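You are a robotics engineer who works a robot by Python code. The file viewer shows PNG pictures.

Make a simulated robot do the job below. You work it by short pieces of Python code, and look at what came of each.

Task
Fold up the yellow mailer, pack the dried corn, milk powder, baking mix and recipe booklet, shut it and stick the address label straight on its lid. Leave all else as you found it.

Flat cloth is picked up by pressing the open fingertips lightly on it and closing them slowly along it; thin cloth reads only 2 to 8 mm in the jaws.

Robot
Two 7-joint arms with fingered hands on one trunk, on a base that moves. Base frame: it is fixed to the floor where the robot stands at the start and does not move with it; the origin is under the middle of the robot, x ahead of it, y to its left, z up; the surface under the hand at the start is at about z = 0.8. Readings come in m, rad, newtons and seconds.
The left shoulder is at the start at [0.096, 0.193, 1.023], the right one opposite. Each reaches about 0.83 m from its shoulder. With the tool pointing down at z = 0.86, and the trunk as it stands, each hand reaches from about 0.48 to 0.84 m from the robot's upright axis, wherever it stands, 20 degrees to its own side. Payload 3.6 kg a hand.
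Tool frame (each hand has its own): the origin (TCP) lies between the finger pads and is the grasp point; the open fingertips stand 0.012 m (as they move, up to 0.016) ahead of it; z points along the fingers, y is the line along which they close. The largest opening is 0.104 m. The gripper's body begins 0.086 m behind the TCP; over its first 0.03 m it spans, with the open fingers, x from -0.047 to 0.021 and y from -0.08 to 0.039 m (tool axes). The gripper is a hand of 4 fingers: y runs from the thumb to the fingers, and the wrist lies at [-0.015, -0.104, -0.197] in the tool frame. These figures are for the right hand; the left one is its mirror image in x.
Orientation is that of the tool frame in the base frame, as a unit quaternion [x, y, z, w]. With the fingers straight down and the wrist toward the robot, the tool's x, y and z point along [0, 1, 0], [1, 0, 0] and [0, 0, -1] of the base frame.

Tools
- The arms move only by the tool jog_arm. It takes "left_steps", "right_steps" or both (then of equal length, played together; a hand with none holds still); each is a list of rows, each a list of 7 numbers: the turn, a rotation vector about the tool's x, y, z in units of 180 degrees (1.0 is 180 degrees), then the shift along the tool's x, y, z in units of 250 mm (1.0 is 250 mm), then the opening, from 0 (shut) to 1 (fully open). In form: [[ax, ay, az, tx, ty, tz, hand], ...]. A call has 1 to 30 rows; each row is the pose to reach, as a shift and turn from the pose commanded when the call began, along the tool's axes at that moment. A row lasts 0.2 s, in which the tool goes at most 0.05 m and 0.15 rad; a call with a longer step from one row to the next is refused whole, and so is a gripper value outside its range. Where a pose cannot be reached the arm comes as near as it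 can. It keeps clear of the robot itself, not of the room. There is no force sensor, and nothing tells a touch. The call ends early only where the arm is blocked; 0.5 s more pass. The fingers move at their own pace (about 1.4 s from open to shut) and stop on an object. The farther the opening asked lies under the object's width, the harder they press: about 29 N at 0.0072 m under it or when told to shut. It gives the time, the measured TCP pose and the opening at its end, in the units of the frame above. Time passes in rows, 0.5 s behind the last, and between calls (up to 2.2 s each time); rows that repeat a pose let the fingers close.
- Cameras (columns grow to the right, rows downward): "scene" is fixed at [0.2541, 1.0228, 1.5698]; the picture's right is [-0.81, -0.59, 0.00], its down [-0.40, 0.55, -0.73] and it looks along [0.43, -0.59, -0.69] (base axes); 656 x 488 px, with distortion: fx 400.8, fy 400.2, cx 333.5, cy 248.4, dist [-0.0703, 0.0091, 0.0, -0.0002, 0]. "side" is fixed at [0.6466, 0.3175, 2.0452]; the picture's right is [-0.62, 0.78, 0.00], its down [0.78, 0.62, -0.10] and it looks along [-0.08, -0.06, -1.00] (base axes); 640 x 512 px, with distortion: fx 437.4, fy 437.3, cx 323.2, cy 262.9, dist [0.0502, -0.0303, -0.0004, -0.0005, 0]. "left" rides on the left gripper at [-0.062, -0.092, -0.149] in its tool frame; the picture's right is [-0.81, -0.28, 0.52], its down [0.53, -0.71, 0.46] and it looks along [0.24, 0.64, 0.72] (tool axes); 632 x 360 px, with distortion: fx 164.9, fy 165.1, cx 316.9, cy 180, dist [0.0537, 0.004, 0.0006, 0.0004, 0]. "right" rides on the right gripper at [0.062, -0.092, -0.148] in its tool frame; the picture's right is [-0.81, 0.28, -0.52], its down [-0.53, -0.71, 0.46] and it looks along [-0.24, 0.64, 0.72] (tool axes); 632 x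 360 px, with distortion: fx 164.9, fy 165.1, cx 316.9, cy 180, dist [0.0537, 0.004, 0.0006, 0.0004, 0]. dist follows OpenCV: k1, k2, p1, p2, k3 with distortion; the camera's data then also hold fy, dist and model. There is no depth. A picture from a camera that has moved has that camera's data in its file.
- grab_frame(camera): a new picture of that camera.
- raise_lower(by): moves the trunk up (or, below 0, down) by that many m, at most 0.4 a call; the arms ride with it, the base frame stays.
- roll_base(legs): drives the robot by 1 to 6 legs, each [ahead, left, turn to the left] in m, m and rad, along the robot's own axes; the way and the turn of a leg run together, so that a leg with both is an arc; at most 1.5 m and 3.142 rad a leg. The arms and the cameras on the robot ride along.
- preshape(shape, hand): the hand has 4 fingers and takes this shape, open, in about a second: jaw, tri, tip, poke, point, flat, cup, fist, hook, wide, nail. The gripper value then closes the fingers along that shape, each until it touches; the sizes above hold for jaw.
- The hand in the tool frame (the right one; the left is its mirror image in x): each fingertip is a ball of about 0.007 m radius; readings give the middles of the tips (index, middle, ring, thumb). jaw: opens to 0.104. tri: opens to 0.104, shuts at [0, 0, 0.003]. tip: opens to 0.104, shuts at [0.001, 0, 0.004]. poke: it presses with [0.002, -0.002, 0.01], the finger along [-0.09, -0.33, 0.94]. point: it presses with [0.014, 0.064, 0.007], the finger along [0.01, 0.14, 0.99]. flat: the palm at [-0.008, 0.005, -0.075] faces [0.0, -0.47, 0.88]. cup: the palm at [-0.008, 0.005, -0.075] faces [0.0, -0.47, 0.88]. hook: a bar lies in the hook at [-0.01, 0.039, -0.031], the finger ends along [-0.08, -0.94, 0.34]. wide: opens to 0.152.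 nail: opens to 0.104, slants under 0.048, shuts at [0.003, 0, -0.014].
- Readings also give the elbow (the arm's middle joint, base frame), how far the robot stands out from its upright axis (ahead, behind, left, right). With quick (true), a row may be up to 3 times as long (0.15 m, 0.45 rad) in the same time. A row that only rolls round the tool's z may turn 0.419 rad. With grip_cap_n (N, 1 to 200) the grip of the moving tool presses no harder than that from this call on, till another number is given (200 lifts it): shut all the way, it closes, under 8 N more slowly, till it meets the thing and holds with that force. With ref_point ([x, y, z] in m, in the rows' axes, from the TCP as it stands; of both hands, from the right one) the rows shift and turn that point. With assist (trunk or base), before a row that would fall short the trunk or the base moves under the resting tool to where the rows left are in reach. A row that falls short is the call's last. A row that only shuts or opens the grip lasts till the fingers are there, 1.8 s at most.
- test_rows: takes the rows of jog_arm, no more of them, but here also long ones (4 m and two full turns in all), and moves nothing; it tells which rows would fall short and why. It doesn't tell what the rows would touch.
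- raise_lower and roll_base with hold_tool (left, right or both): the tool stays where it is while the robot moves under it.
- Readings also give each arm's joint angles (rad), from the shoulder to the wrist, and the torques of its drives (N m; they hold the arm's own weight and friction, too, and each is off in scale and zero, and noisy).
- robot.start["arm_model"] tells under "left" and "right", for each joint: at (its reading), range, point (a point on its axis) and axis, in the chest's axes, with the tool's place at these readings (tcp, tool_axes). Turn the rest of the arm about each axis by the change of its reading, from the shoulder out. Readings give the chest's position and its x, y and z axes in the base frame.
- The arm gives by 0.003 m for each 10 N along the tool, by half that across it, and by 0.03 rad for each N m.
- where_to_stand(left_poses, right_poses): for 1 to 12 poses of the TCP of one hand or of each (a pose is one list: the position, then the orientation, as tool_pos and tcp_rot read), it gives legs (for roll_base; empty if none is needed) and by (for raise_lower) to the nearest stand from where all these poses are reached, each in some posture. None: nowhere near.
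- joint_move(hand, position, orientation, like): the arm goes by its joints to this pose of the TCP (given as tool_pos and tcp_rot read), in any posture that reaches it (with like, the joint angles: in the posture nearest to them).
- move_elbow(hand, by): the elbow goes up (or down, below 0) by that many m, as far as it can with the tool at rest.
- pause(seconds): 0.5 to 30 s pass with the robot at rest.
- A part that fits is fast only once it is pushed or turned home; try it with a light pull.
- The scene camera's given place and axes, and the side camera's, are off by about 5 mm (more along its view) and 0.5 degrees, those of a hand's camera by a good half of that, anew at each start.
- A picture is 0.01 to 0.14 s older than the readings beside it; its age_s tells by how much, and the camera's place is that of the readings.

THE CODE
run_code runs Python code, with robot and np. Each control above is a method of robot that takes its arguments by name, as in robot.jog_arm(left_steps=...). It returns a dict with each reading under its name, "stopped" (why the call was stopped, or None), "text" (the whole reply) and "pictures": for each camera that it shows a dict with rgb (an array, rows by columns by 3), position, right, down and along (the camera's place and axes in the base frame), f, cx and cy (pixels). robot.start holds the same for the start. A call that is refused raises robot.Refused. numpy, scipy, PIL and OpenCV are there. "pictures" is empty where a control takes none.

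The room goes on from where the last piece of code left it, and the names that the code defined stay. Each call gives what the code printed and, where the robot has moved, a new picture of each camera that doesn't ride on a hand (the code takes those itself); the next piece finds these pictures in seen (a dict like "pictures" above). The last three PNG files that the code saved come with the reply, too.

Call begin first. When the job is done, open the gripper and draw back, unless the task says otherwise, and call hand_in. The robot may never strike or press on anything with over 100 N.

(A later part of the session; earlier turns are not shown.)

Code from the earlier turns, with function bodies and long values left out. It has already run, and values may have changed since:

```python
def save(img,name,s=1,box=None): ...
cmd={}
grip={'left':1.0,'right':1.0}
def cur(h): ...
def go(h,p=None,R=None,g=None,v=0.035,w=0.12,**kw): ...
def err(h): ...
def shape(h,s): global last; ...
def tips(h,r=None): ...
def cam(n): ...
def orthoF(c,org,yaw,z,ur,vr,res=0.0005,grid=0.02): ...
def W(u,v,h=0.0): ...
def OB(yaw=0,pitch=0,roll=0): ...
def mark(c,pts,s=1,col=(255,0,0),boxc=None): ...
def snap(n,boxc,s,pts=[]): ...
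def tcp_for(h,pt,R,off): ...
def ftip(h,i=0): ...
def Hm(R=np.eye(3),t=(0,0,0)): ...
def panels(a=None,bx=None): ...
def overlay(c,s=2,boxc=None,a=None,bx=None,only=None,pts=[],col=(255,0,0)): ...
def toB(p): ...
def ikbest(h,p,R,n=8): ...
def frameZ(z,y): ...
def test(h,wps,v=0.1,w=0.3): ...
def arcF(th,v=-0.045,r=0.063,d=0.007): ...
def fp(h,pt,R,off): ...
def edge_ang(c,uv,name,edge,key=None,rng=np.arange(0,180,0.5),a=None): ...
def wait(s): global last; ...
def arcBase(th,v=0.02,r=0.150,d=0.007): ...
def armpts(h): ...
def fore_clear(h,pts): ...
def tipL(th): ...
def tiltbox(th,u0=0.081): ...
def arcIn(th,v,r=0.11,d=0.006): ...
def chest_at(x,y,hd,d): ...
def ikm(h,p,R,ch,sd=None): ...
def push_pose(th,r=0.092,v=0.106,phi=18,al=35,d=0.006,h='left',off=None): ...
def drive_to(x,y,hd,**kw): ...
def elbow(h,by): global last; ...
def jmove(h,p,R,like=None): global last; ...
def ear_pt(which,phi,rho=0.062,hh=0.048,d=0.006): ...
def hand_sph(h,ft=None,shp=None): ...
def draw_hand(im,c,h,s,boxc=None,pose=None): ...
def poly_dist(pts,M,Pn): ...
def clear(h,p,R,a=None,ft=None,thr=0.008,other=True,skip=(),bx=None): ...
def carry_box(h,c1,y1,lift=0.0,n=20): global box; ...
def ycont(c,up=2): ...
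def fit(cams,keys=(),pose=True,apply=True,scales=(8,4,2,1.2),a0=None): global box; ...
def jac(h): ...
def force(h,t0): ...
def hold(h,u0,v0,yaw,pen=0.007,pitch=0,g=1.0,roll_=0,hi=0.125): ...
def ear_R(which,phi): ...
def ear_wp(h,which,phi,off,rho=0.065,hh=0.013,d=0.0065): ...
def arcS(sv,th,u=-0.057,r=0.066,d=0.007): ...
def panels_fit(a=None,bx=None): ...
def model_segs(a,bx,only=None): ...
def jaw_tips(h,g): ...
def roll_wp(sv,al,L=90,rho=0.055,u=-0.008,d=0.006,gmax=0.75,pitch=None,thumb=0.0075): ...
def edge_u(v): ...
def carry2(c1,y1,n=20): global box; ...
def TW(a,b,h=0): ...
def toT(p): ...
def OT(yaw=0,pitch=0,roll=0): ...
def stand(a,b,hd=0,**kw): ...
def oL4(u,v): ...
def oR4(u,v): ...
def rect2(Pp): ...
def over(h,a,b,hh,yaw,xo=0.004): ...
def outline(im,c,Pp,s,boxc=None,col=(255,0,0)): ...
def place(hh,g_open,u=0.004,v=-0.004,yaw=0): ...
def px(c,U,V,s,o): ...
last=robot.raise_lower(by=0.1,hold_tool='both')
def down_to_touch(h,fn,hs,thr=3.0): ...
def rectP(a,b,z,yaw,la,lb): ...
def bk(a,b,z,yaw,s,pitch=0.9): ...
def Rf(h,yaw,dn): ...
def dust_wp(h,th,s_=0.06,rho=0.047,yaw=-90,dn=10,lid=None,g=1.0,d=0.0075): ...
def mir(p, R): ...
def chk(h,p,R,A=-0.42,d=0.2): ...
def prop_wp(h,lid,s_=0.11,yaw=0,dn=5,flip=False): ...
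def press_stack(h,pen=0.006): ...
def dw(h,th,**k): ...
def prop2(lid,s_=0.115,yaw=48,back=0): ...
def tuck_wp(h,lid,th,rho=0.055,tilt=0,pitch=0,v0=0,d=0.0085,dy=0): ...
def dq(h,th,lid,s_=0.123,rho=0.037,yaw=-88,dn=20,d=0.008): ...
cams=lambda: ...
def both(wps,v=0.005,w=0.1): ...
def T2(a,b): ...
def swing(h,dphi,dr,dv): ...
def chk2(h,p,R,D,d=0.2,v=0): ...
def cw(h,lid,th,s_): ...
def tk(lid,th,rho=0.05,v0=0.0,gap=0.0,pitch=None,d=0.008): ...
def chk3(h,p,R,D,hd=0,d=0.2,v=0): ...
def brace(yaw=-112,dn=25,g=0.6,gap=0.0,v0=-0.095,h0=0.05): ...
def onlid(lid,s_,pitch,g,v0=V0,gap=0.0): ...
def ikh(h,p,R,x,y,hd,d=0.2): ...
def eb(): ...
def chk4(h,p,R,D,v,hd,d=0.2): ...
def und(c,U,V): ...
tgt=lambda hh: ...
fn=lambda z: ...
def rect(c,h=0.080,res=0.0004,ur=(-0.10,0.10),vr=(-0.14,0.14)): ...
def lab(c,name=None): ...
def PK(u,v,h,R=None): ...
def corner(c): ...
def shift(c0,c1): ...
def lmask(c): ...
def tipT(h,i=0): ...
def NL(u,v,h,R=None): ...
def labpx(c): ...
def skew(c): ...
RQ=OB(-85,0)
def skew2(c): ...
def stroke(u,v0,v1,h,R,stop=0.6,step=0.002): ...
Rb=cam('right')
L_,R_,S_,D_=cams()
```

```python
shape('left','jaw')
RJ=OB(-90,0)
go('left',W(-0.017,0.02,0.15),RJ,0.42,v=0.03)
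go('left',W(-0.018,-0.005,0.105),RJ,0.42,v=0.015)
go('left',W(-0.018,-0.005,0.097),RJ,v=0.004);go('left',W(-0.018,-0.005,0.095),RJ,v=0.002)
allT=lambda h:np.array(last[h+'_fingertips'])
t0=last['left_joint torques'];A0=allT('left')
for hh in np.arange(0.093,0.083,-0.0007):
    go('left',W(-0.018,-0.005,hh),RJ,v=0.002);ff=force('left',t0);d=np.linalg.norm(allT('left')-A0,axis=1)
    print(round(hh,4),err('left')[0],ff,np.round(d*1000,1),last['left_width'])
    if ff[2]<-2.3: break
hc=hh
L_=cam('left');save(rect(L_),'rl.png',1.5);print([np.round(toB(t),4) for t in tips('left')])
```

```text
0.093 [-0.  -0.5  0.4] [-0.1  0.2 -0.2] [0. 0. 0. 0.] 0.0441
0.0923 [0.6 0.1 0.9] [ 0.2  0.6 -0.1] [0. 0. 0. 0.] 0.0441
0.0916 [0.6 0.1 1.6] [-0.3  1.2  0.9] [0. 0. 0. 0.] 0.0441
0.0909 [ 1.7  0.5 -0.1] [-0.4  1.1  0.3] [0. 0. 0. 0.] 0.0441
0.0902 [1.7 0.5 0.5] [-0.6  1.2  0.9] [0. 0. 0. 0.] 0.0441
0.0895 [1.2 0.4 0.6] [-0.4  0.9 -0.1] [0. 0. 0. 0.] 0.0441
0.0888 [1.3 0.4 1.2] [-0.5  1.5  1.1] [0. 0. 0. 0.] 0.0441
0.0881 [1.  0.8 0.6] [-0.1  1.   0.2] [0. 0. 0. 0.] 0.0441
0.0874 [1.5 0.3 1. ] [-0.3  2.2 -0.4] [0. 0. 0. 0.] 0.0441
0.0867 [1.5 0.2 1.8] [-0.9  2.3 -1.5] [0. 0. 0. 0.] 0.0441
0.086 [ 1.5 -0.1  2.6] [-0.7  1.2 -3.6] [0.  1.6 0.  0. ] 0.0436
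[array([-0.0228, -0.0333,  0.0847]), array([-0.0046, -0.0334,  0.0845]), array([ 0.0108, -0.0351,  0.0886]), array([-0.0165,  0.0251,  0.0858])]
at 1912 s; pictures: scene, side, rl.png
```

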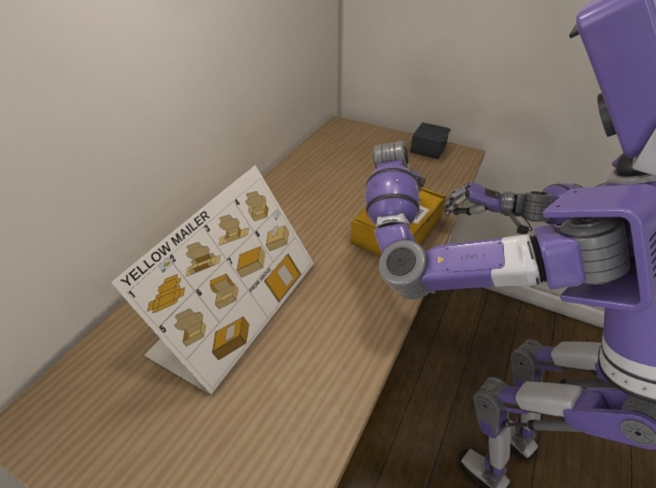

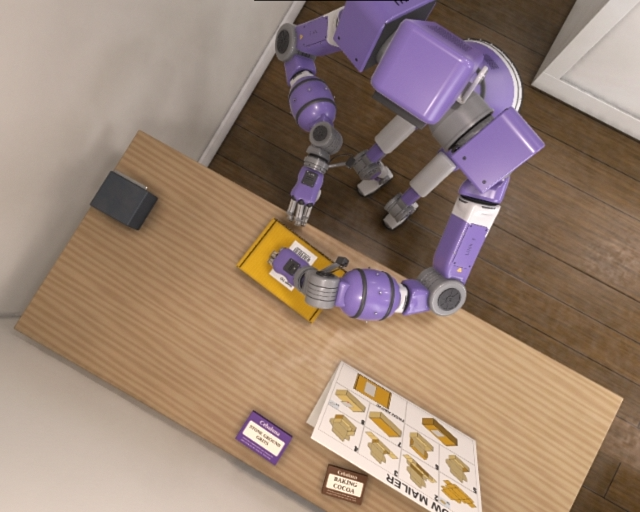

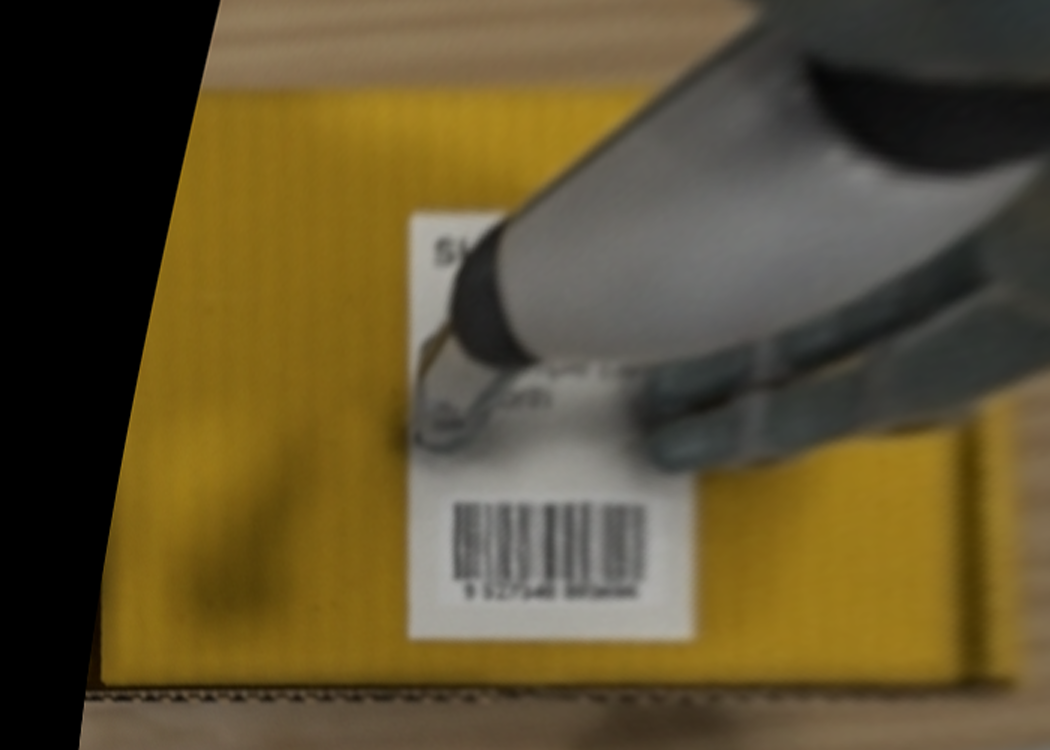

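```python
def meas3(c):
    im=rect(c).astype(float);r=im[...,2]/(im[...,0]+1);ok=(r>0.5)&(im[...,0]>40)
    # label: near edge (rows) and left edge; lid: front dark line and right slit
    xs=np.arange(305,440,3);ye=[360+np.where(ok[360:450,x])[0].max() for x in xs]
    a=np.polyfit(xs,ye,1)
    ys=np.arange(330,380,2);xl=np.median([240+np.where(ok[y,240:400])[0].min() for y in ys])
    xs2=np.arange(120,600,6);yf=[430+np.argmin(im[430:480,x,0]) for x in xs2];b=np.polyfit(xs2,yf,1)
    xr=np.median([615+np.argmin(im[y,615:668,0]) for y in range(385,440,2)])
    return dict(skew=round(float(np.degrees(-a[0]+b[0])),1),front=round(float(np.polyval(b,370)-np.polyval(a,370))*0.4,1),side=round(float(xr-xl)*0.4,1),boxu=round(float(np.polyval(b,370))*-0.4,1),boxv=round(float(xr)*-0.4,1))
m0=meas3(L_);print(m0)
t0=last['left_joint torques'];ims=[]
for k in range(1,8):
    du=0.0019*k;dv=-0.0014*k
    go('left',W(-0.018+du,-0.005+dv,0.0863+du*0.03),RJ,v=0.001)
    c=cam('left');m=meas3(c);print(k,err('left')[0],force('left',t0),m);ims.append(rect(c)[20:490,200:690])
    if abs(m['skew']-m0['skew'])>1.5 or abs(m['boxu']-m0['boxu'])>3.5: break
sel=[ims[i] for i in np.linspace(0,len(ims)-1,3).astype(int)]
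save(np.hstack(sel),'seq.png',1.05)
```

```text
{'skew': 0.1, 'front': 13.8, 'side': 150.4, 'boxu': -184.7, 'boxv': -258.8}
1 [1.5 0.6 1.2] [ 0.9 -0.9  1.6] {'skew': 0.1, 'front': 13.6, 'side': 151.2, 'boxu': -184.1, 'boxv': -260.4}
2 [0.7 0.  1. ] [ 0.9 -0.9  0.9] {'skew': -0.0, 'front': 13.8, 'side': 152.4, 'boxu': -184.5, 'boxv': -262.0}
3 [0.6 0.9 1.8] [ 1.6 -2.   1.6] {'skew': 0.1, 'front': 13.7, 'side': 152.0, 'boxu': -183.9, 'boxv': -260.4}
4 [1.  1.5 3.1] [ 1.6 -1.5  1.6] {'skew': -0.1, 'front': 13.7, 'side': 152.4, 'boxu': -184.3, 'boxv': -261.2}
5 [1.9 0.3 2.7] [ 1.1 -1.3  2. ] {'skew': -0.0, 'front': 13.5, 'side': 150.8, 'boxu': -184.5, 'boxv': -260.4}
6 [1.6 0.6 2.3] [ 2.1 -2.   0.2] {'skew': 0.1, 'front': 13.5, 'side': 150.6, 'boxu': -185.4, 'boxv': -259.4}
7 [ 2.5 -0.   1.1] [ 1.7 -2.6  1.6] {'skew': -0.0, 'front': 13.4, 'side': 150.8, 'boxu': -183.7, 'boxv': -260.4}
at 1918 s; pictures: scene, side, seq.png
```

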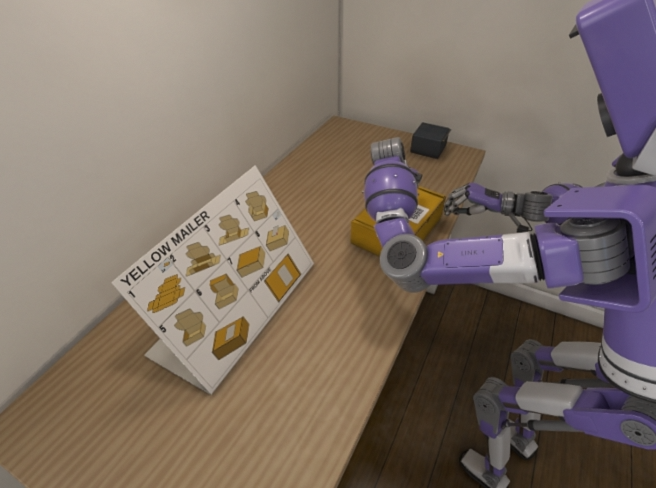

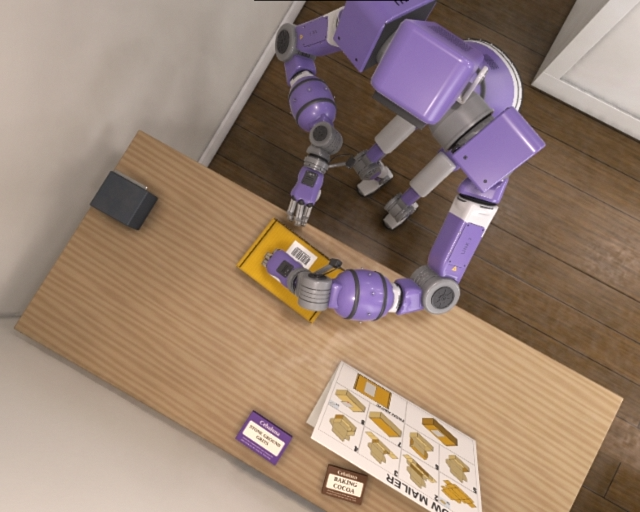

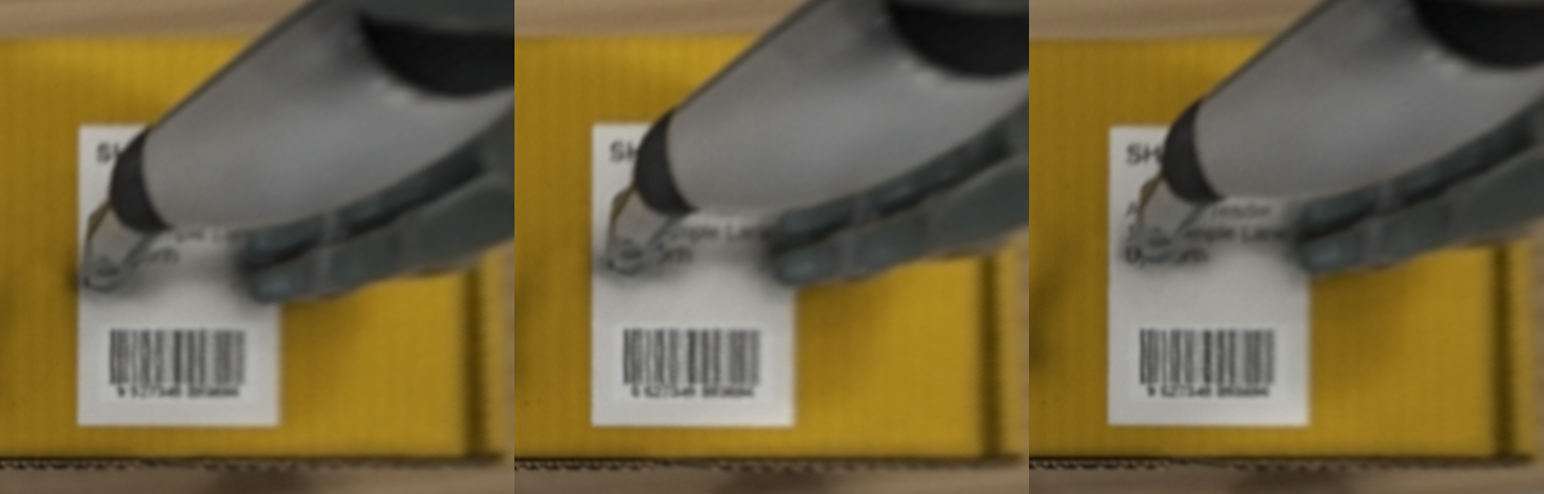

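```python
def press(u,v,thr,R=RJ,g=None,hmin=0.074):
    p=toB(cmd['left'][0]);go('left',W(p[0],p[1],0.098),cmd['left'][1],v=0.006)
    go('left',W(u,v,0.098),R,g,v=0.015)
    if g is not None: wait(0.6)
    go('left',W(u,v,0.093),R,v=0.004);go('left',W(u,v,0.091+u*0.03),R,v=0.002);t0=last['left_joint torques']
    for hh in np.arange(0.088+u*0.03,hmin,-0.0015):
        go('left',W(u,v,hh),R,v=0.002);ff=force('left',t0)
        if ff[2]<-thr: break
    wait(2.0)
    print(u,v,round(hh,4),err('left')[0],ff,force('left',t0),[np.round(toB(t),4) for t in tips('left')][1::2])
press(-0.018,-0.006,15)
c=cam('left');print(meas3(c));save(rect(c),'rl.png',1.2)
R_=cam('right');save(R_['rgb'],'right.png',5,(170,80,390,260))
```

```text
-0.018 -0.006 0.0785 [ 1.9 -0.7  8.3] [  0.6  -1.7 -15.1] [  1.4  -0.9 -15.2] [array([-0.0054, -0.0359,  0.084 ]), array([-0.0159,  0.0235,  0.0839])]
{'skew': 0.0, 'front': 13.5, 'side': 151.6, 'boxu': -183.7, 'boxv': -260.8}
at 1927 s; pictures: scene, side, rl.png, right.png
```

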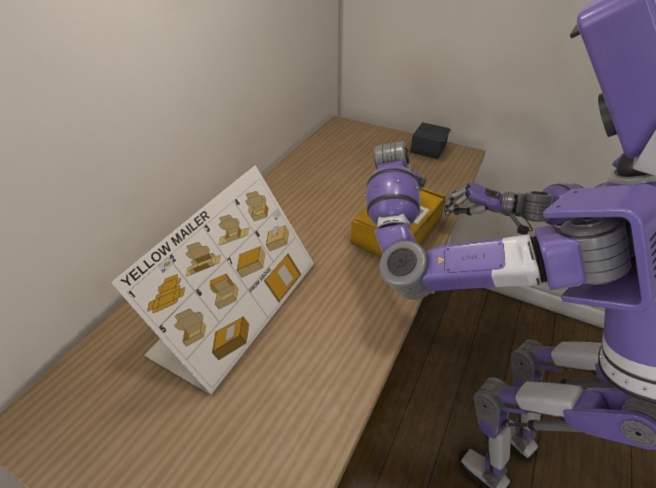

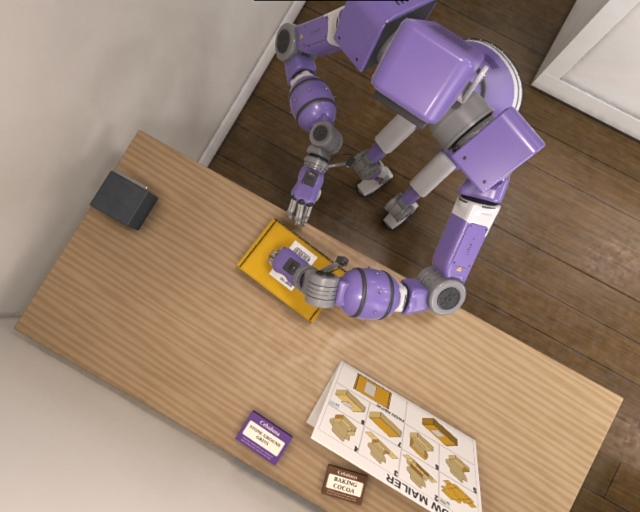

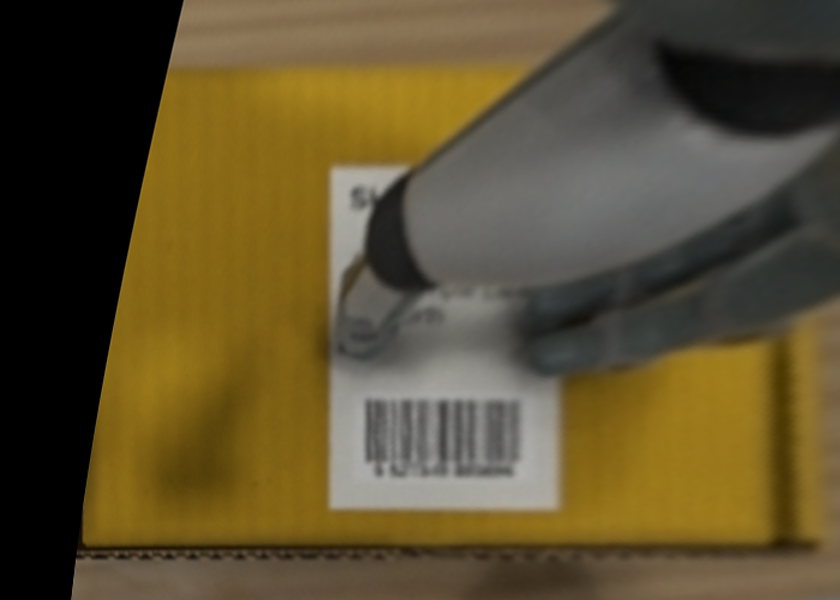

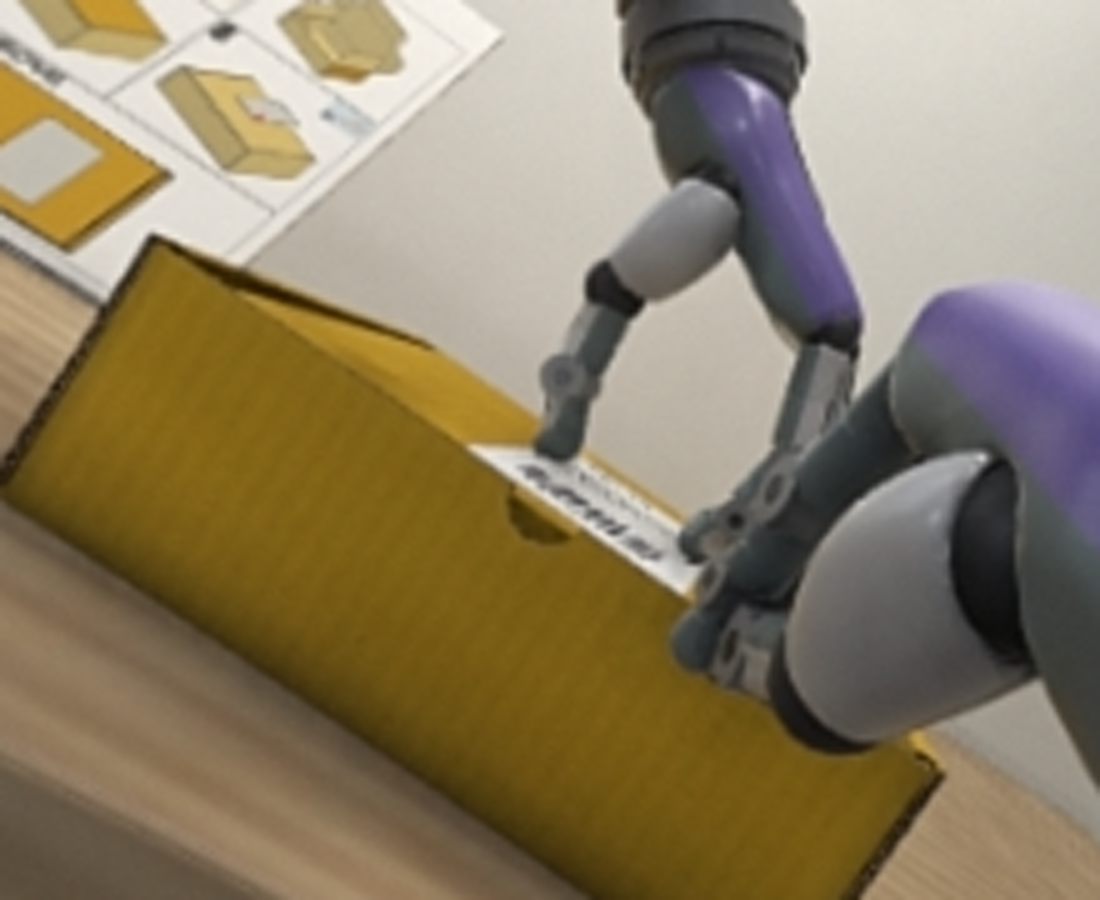

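```python
press(0.024,-0.006,15,g=0.40)
press(-0.056,-0.006,14,hmin=0.072)
press(-0.036,-0.006,14,g=0.2,hmin=0.072)
press(0.005,-0.006,15)
press(-0.018,-0.006,20,g=0.05,hmin=0.072)
p=toB(cmd['left'][0]);go('left',W(p[0],p[1],0.11),RJ,v=0.006)
go('left',W(0.02,0.14,0.17),OB(-60,15),0.42,v=0.03)
L_,R_,S_,D_=cams()
print(lab(D_,'rs.png'));print(lab(L_,'rl.png'))
save(R_['rgb'],'right.png',5,(170,80,390,260))
```

```text
0.024 -0.006 0.0782 [ 2.  -0.7 11.3] [ -0.2   0.9 -17.2] [  1.1  -0.  -16.8] [array([ 0.0371, -0.0349,  0.0857]), array([0.0267, 0.0214, 0.0873])]
-0.056 -0.006 0.0773 [ 1.4 -0.8  9.6] [  1.2  -1.  -16. ] [  1.   -0.5 -15.7] [array([-0.0434, -0.0343,  0.0835]), array([-0.0547,  0.0219,  0.0836])]
-0.036 -0.006 0.0779 [ 1.3 -2.3  9.5] [  0.4   1.4 -15.3] [ -0.    4.5 -14.6] [array([-0.0236, -0.0265,  0.0833]), array([-0.0344,  0.0106,  0.0845])]
0.005 -0.006 0.0776 [ 2.8 -1.4 11.3] [ -1.8   0.2 -17.3] [  0.4  -2.8 -18.3] [array([ 0.0185, -0.0242,  0.0853]), array([0.0077, 0.0109, 0.0861])]
-0.018 -0.006 0.0755 [ 1.6 -1.5 11.9] [  0.2  -3.6 -21.9] [ -0.7  -1.7 -19.9] [array([-0.0053, -0.017 ,  0.0845]), array([-0.016 ,  0.0037,  0.0845])]
{'u': -0.015, 'v': -0.0047, 'w': 0.077, 'l': 0.1147, 'yaw': -0.31}
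{'u': -0.0122, 'v': -0.0082, 'w': 0.0788, 'l': 0.1156, 'yaw': -0.0}
at 1981 s; pictures: scene, side, rs.png, rl.png, right.png
```

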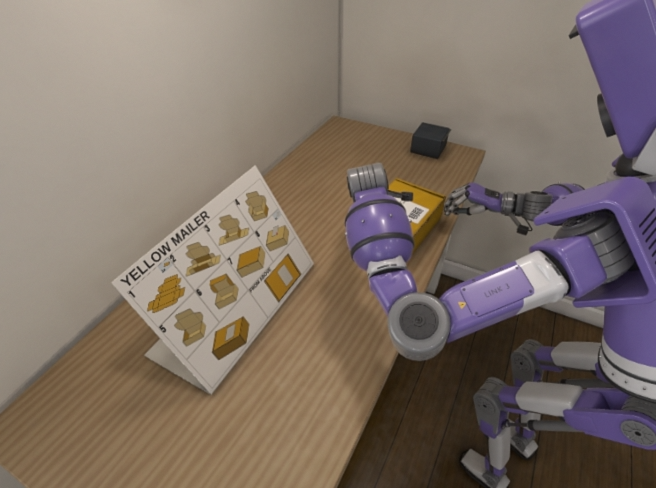

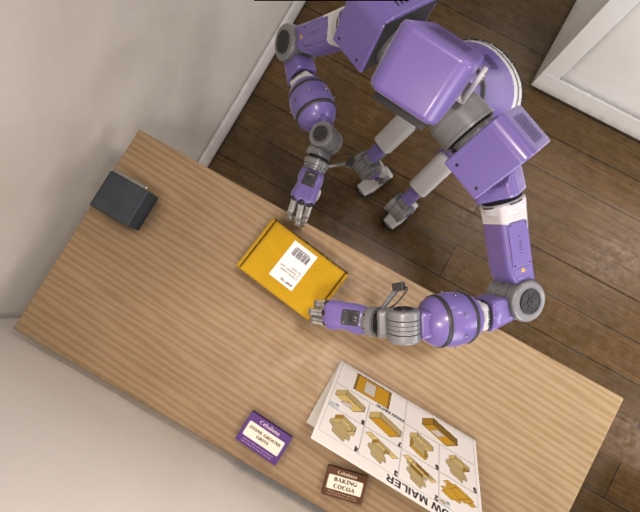

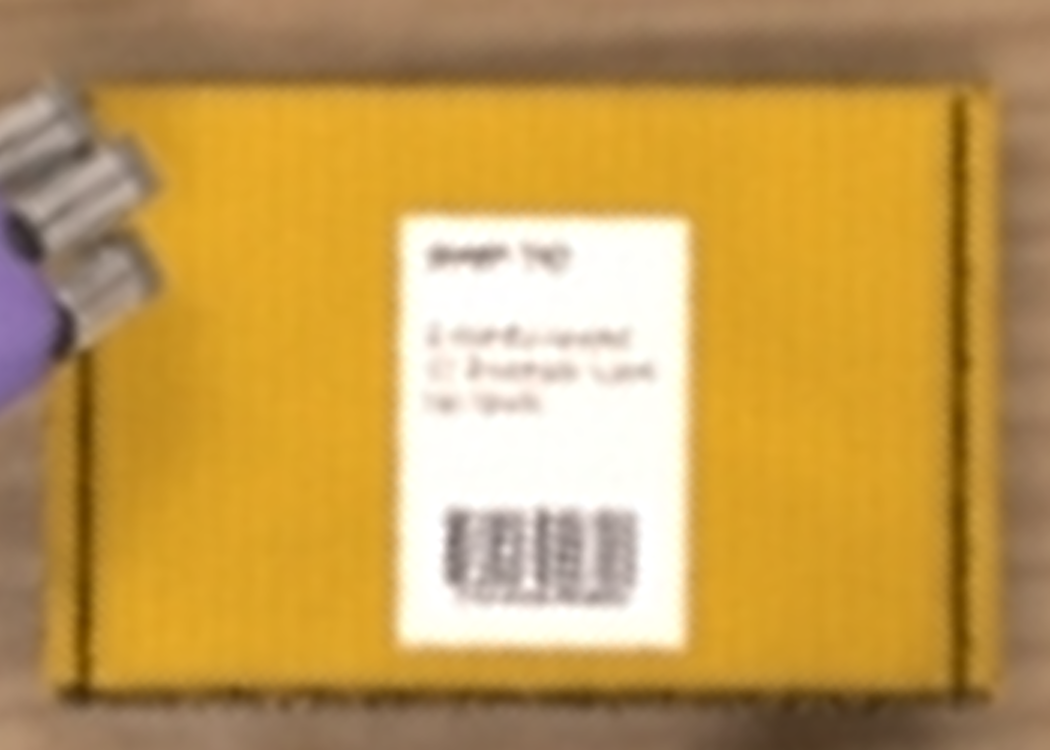

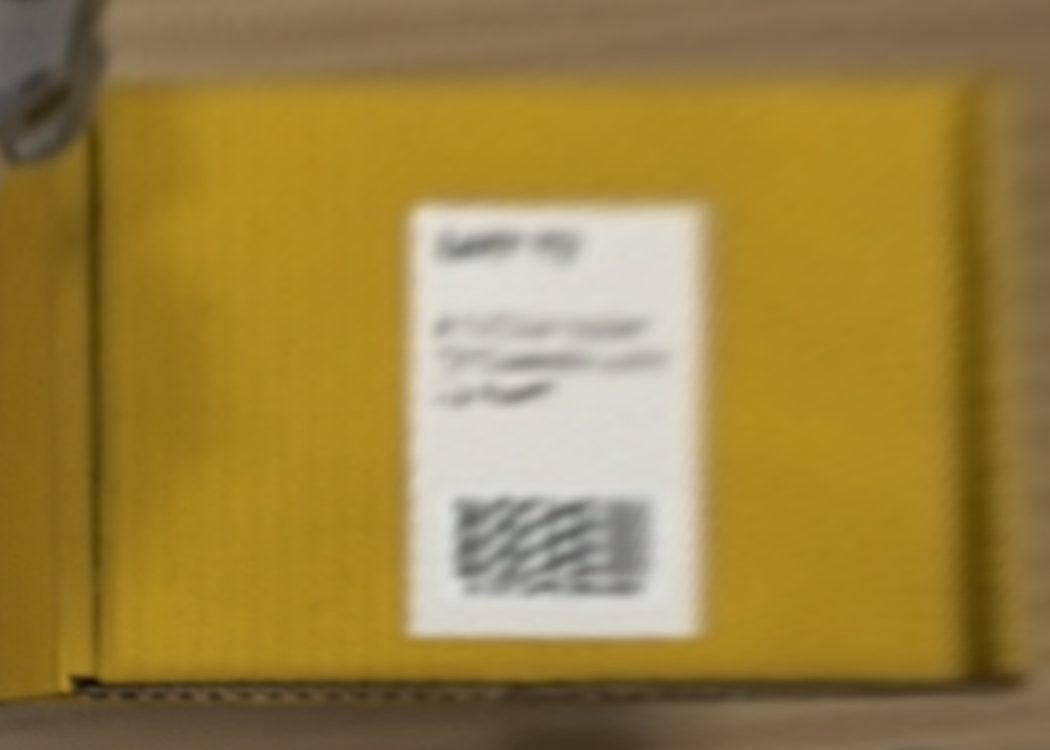

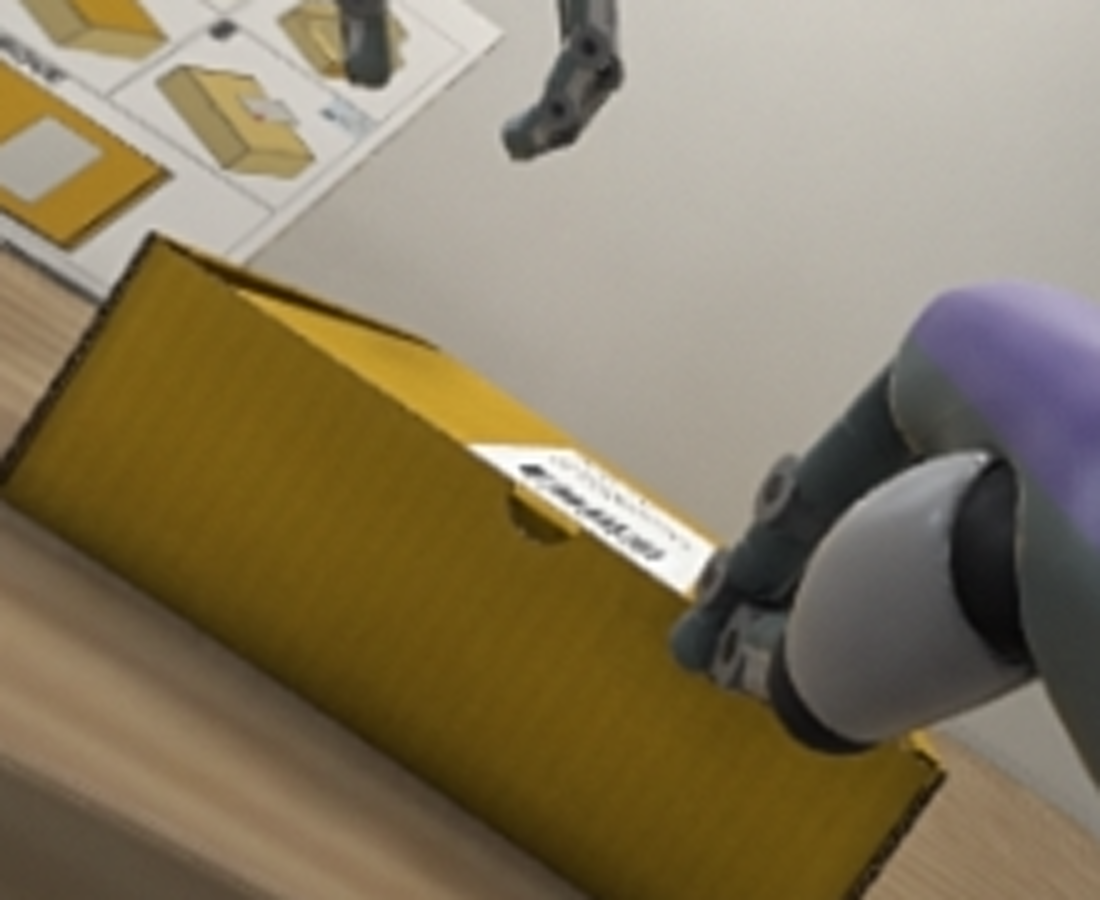

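```python
shape('left','poke');grip['left']=1
RQ2=OB(-88,4)
go('left',*PK(-0.015,-0.01,0.135,RQ2),v=0.03)
go('left',*PK(-0.015,-0.044,0.10,RQ2),v=0.015)
go('left',*PK(-0.015,-0.044,0.083,RQ2),v=0.005);go('left',*PK(-0.015,-0.044,0.080,RQ2),v=0.002)
t0=last['left_joint torques'];tt0=tipT('left')
for hh in np.arange(0.0785,0.072,-0.0005):
    go('left',*PK(-0.015,-0.044,hh,RQ2),v=0.002);ff=force('left',t0);d=tipT('left')-tt0
    print(round(hh,4),err('left')[0],ff,d*1000)
    if np.linalg.norm(d)>0.0004 or ff[2]<-2.0: break
hc=hh
L_=cam('left');save(rect(L_),'rl.png',1.5)
```

```text
0.0785 [ 3.1 -0.1 -0.1] [-0.4  1.4  0.6] [0. 0. 0.]
0.078 [ 2.1 -1.1  0.5] [ 0.3  0.5 -0.5] [0. 0. 0.]
0.0775 [ 2.1 -1.1  0.9] [-0.   0.7  0.3] [0. 0. 0.]
0.077 [2.7 0.3 1.8] [-0.3 -0.3 -0.3] [0. 0. 0.]
0.0765 [ 0.7 -0.3 -0.9] [-0.4  0.6  0.5] [0. 0. 0.]
0.076 [ 0.7 -0.4 -0. ] [ 0.4  0.  -0.9] [-0.9  1.2  1. ]
at 1990 s; pictures: scene, side, rl.png
```

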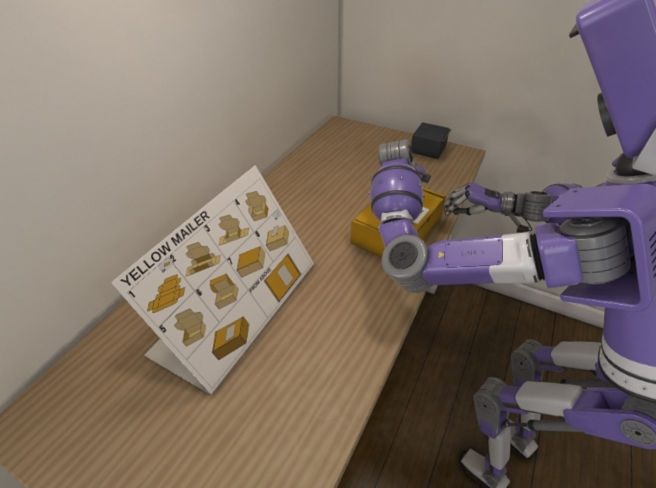

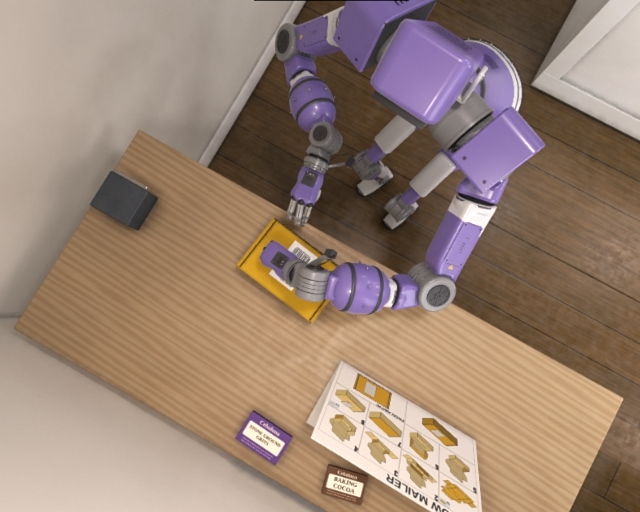

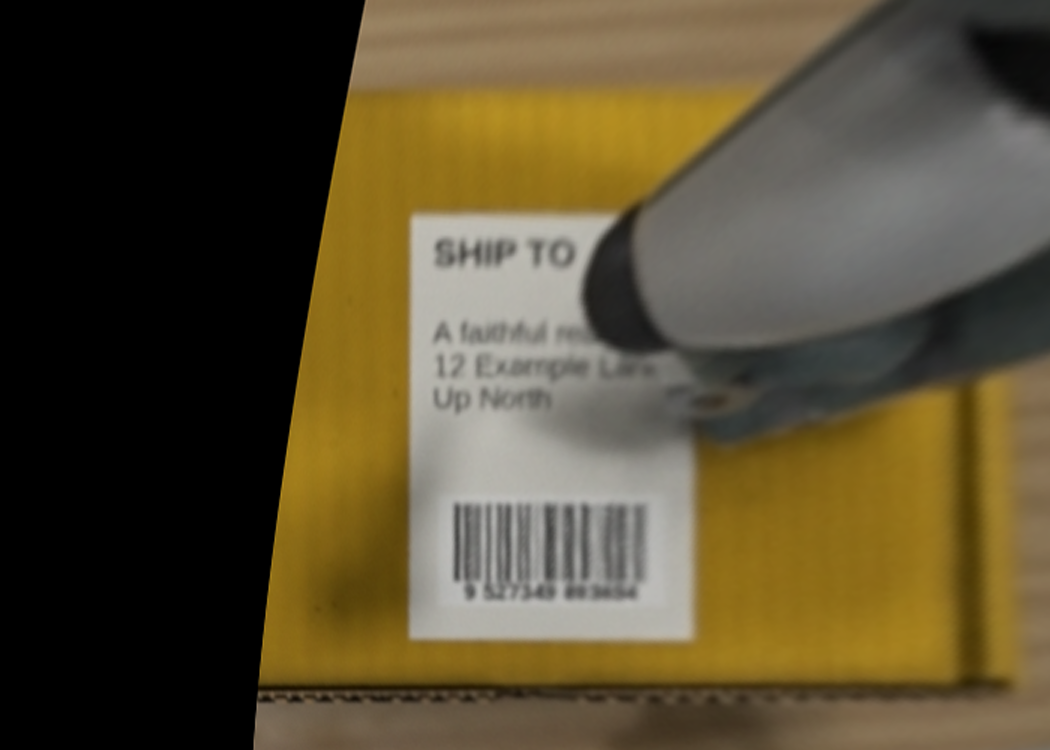

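```python
m0=meas3(L_);print(m0);t0=last['left_joint torques'];ims=[]
for vv in np.arange(-0.0425,-0.0285,0.0015):
    go('left',*PK(-0.015,vv,hc-0.0003,RQ2),v=0.001);ff=force('left',t0);d=tipT('left')-tt0
    c=cam('left');m=meas3(c);print(round(vv,4),err('left')[0],ff,d*1000,m);ims.append(rect(c)[20:490,240:690])
    if m['side']-m0['side']>2.2 or abs(m['boxv']-m0['boxv'])>3 or abs(m['skew']-m0['skew'])>1: break
vlast=vv
sel=[ims[i] for i in np.linspace(0,len(ims)-1,3).astype(int)]
save(np.hstack(sel),'seq.png',1.1)
R_=cam('right');save(R_['rgb'],'right.png',8,(240,130,350,220))
```

```text
{'skew': 2.1, 'front': 12.2, 'side': 149.6, 'boxu': -183.1, 'boxv': -258.4}
-0.0425 [ 0.9 -0.7  1.4] [-0.9  1.4  1.4] [-1.7 -1.4  0.2] {'skew': 1.9, 'front': 12.4, 'side': 152.4, 'boxu': -182.3, 'boxv': -261.6}
at 1991 s; pictures: scene, side, seq.png, right.png
```

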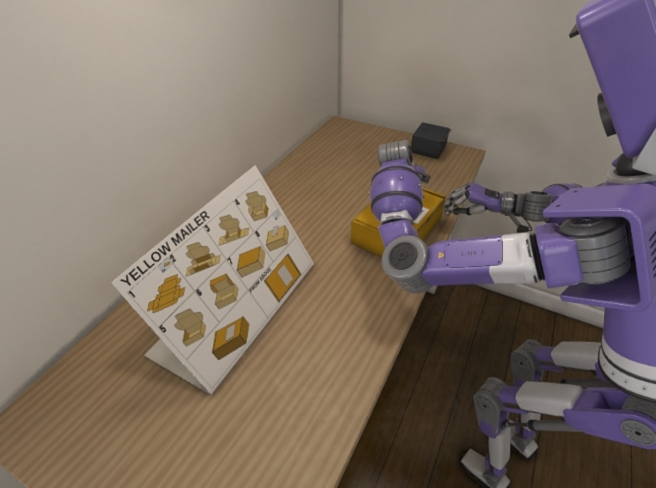

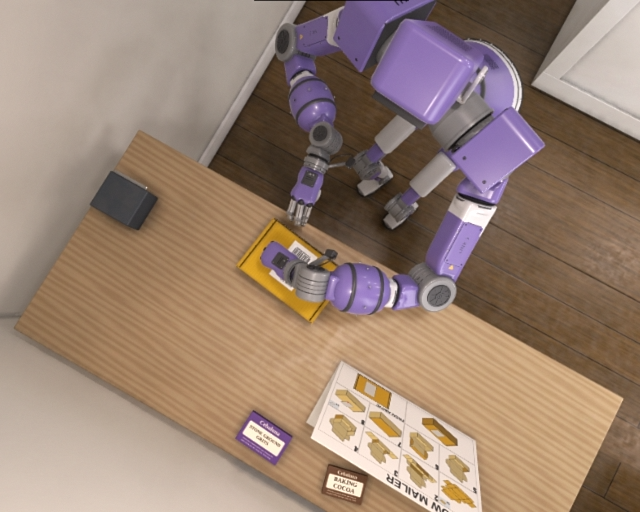

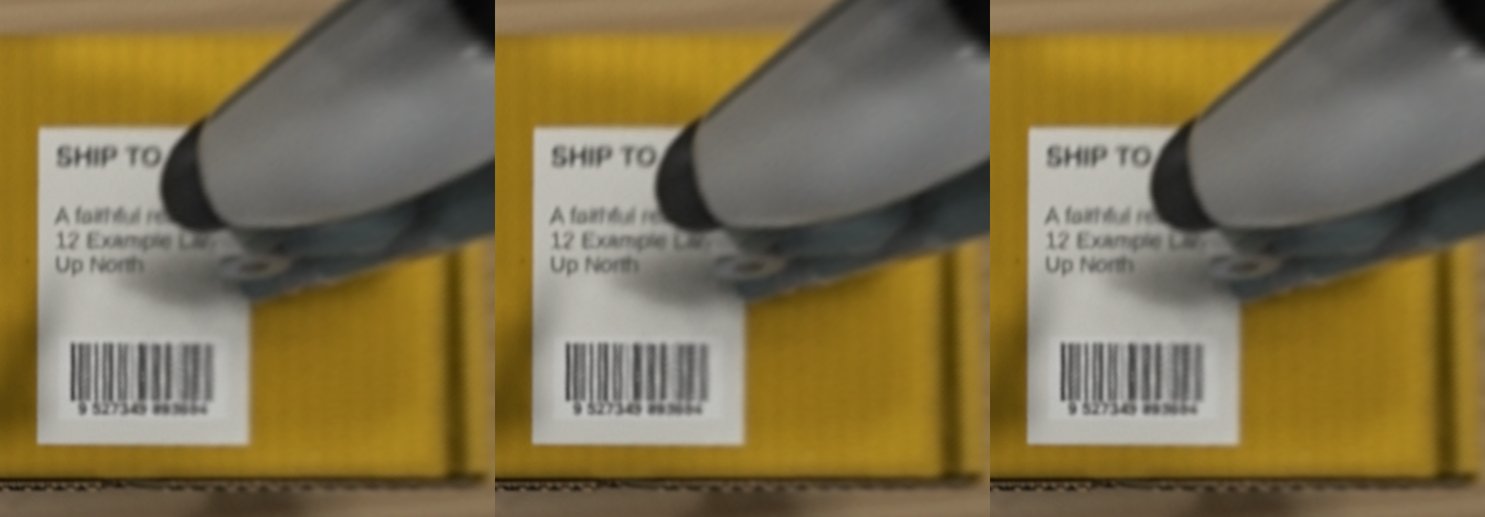

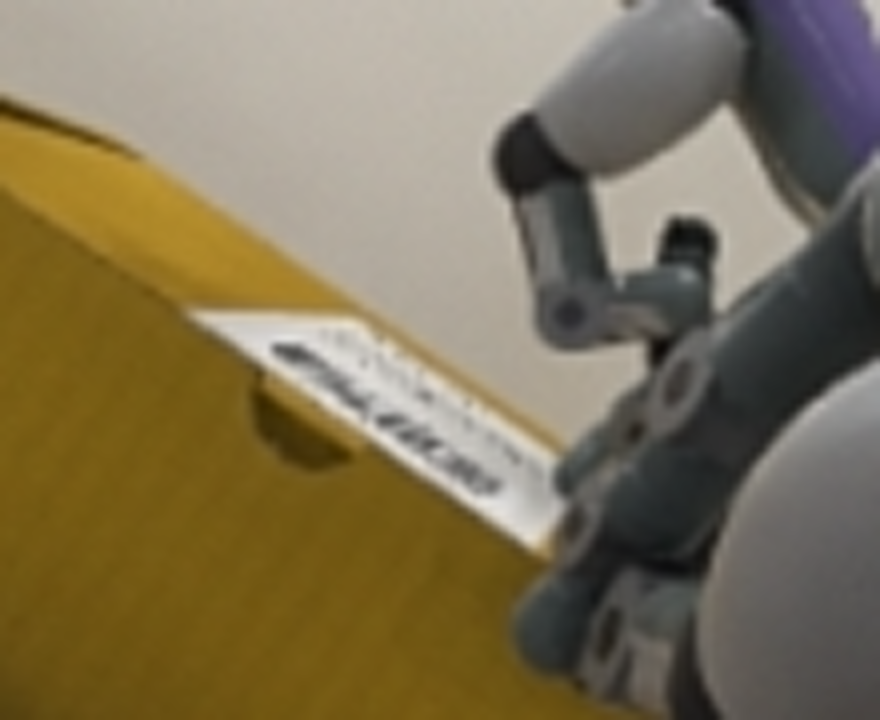

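```python
def mR(c):
    a=c['rgb'].astype(float);r=a[...,2]/(a[...,0]+1)
    m=np.clip((r-0.3)/0.5,0,1)
    lab_=m[169:178,255:278].sum()          # label's near-left corner
    bx=(1-m[130:160,172:205]).sum()        # box's left end
    return round(float(lab_),1),round(float(bx),1)
Rref=cam('right');m0=mR(Rref);print(m0);ims=[Rref['rgb'][115:220,165:330]]
for vv in np.arange(-0.041,-0.0285,0.0015):
    go('left',*PK(-0.015,vv,hc-0.0005,RQ2),v=0.001);ff=force('left',t0);d=tipT('left')-tt0
    c=cam('right');m=mR(c);print(round(vv,4),err('left')[0],ff,d*1000,m);ims.append(c['rgb'][115:220,165:330])
    if abs(m[0]-m0[0])>12: break
vlast=vv
sel=[ims[i] for i in np.linspace(0,len(ims)-1,4).astype(int)]
save(np.vstack([np.hstack(sel[:2]),np.hstack(sel[2:])]),'seq.png',4.5)
L_=cam('left');save(rect(L_),'rl.png',1.5)
```

```text
(82.7, 551.7)
-0.041 [-0.2 -0.6  1.4] [-1.  2.  0.] [-1.7 -0.5 -0.2] (82.9, 550.6)
-0.0395 [1.3 0.8 0.9] [ 0.3  0.8 -0.4] [-1.7 -0.5 -0.2] (83.0, 549.6)
-0.038 [ 0.1 -0.8  0.4] [-0.9  0.9 -0.9] [-0.3 -0.5 -0.7] (82.7, 550.0)
-0.0365 [ 1.6 -1.7  0.4] [-0.1  2.   0.6] [-0.9  1.3  1. ] (83.1, 551.3)
-0.035 [ 1.1 -1.8  1.4] [-1.4  5.1 -0.6] [-0.2  1.8  0.4] (83.7, 578.9)
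-0.0335 [ 0.7 -0.6  1.8] [-0.5  1.8 -0.8] [-0.5 -1.2 -0.1] (83.5, 557.1)
-0.032 [1.4 0.6 1.5] [-1.3  2.4  0.3] [-0.5 -1.2 -0.1] (83.7, 550.9)
-0.0305 [1.8 0.7 1.4] [-0.6  1.5 -0.7] [-0.3  2.   0.4] (83.9, 547.9)
-0.029 [ 1.7 -0.3  1.3] [-1.6  3.1 -1.1] [-0.2  1.7 -0.8] (83.6, 582.9)
at 1998 s; pictures: scene, side, seq.png, rl.png
```

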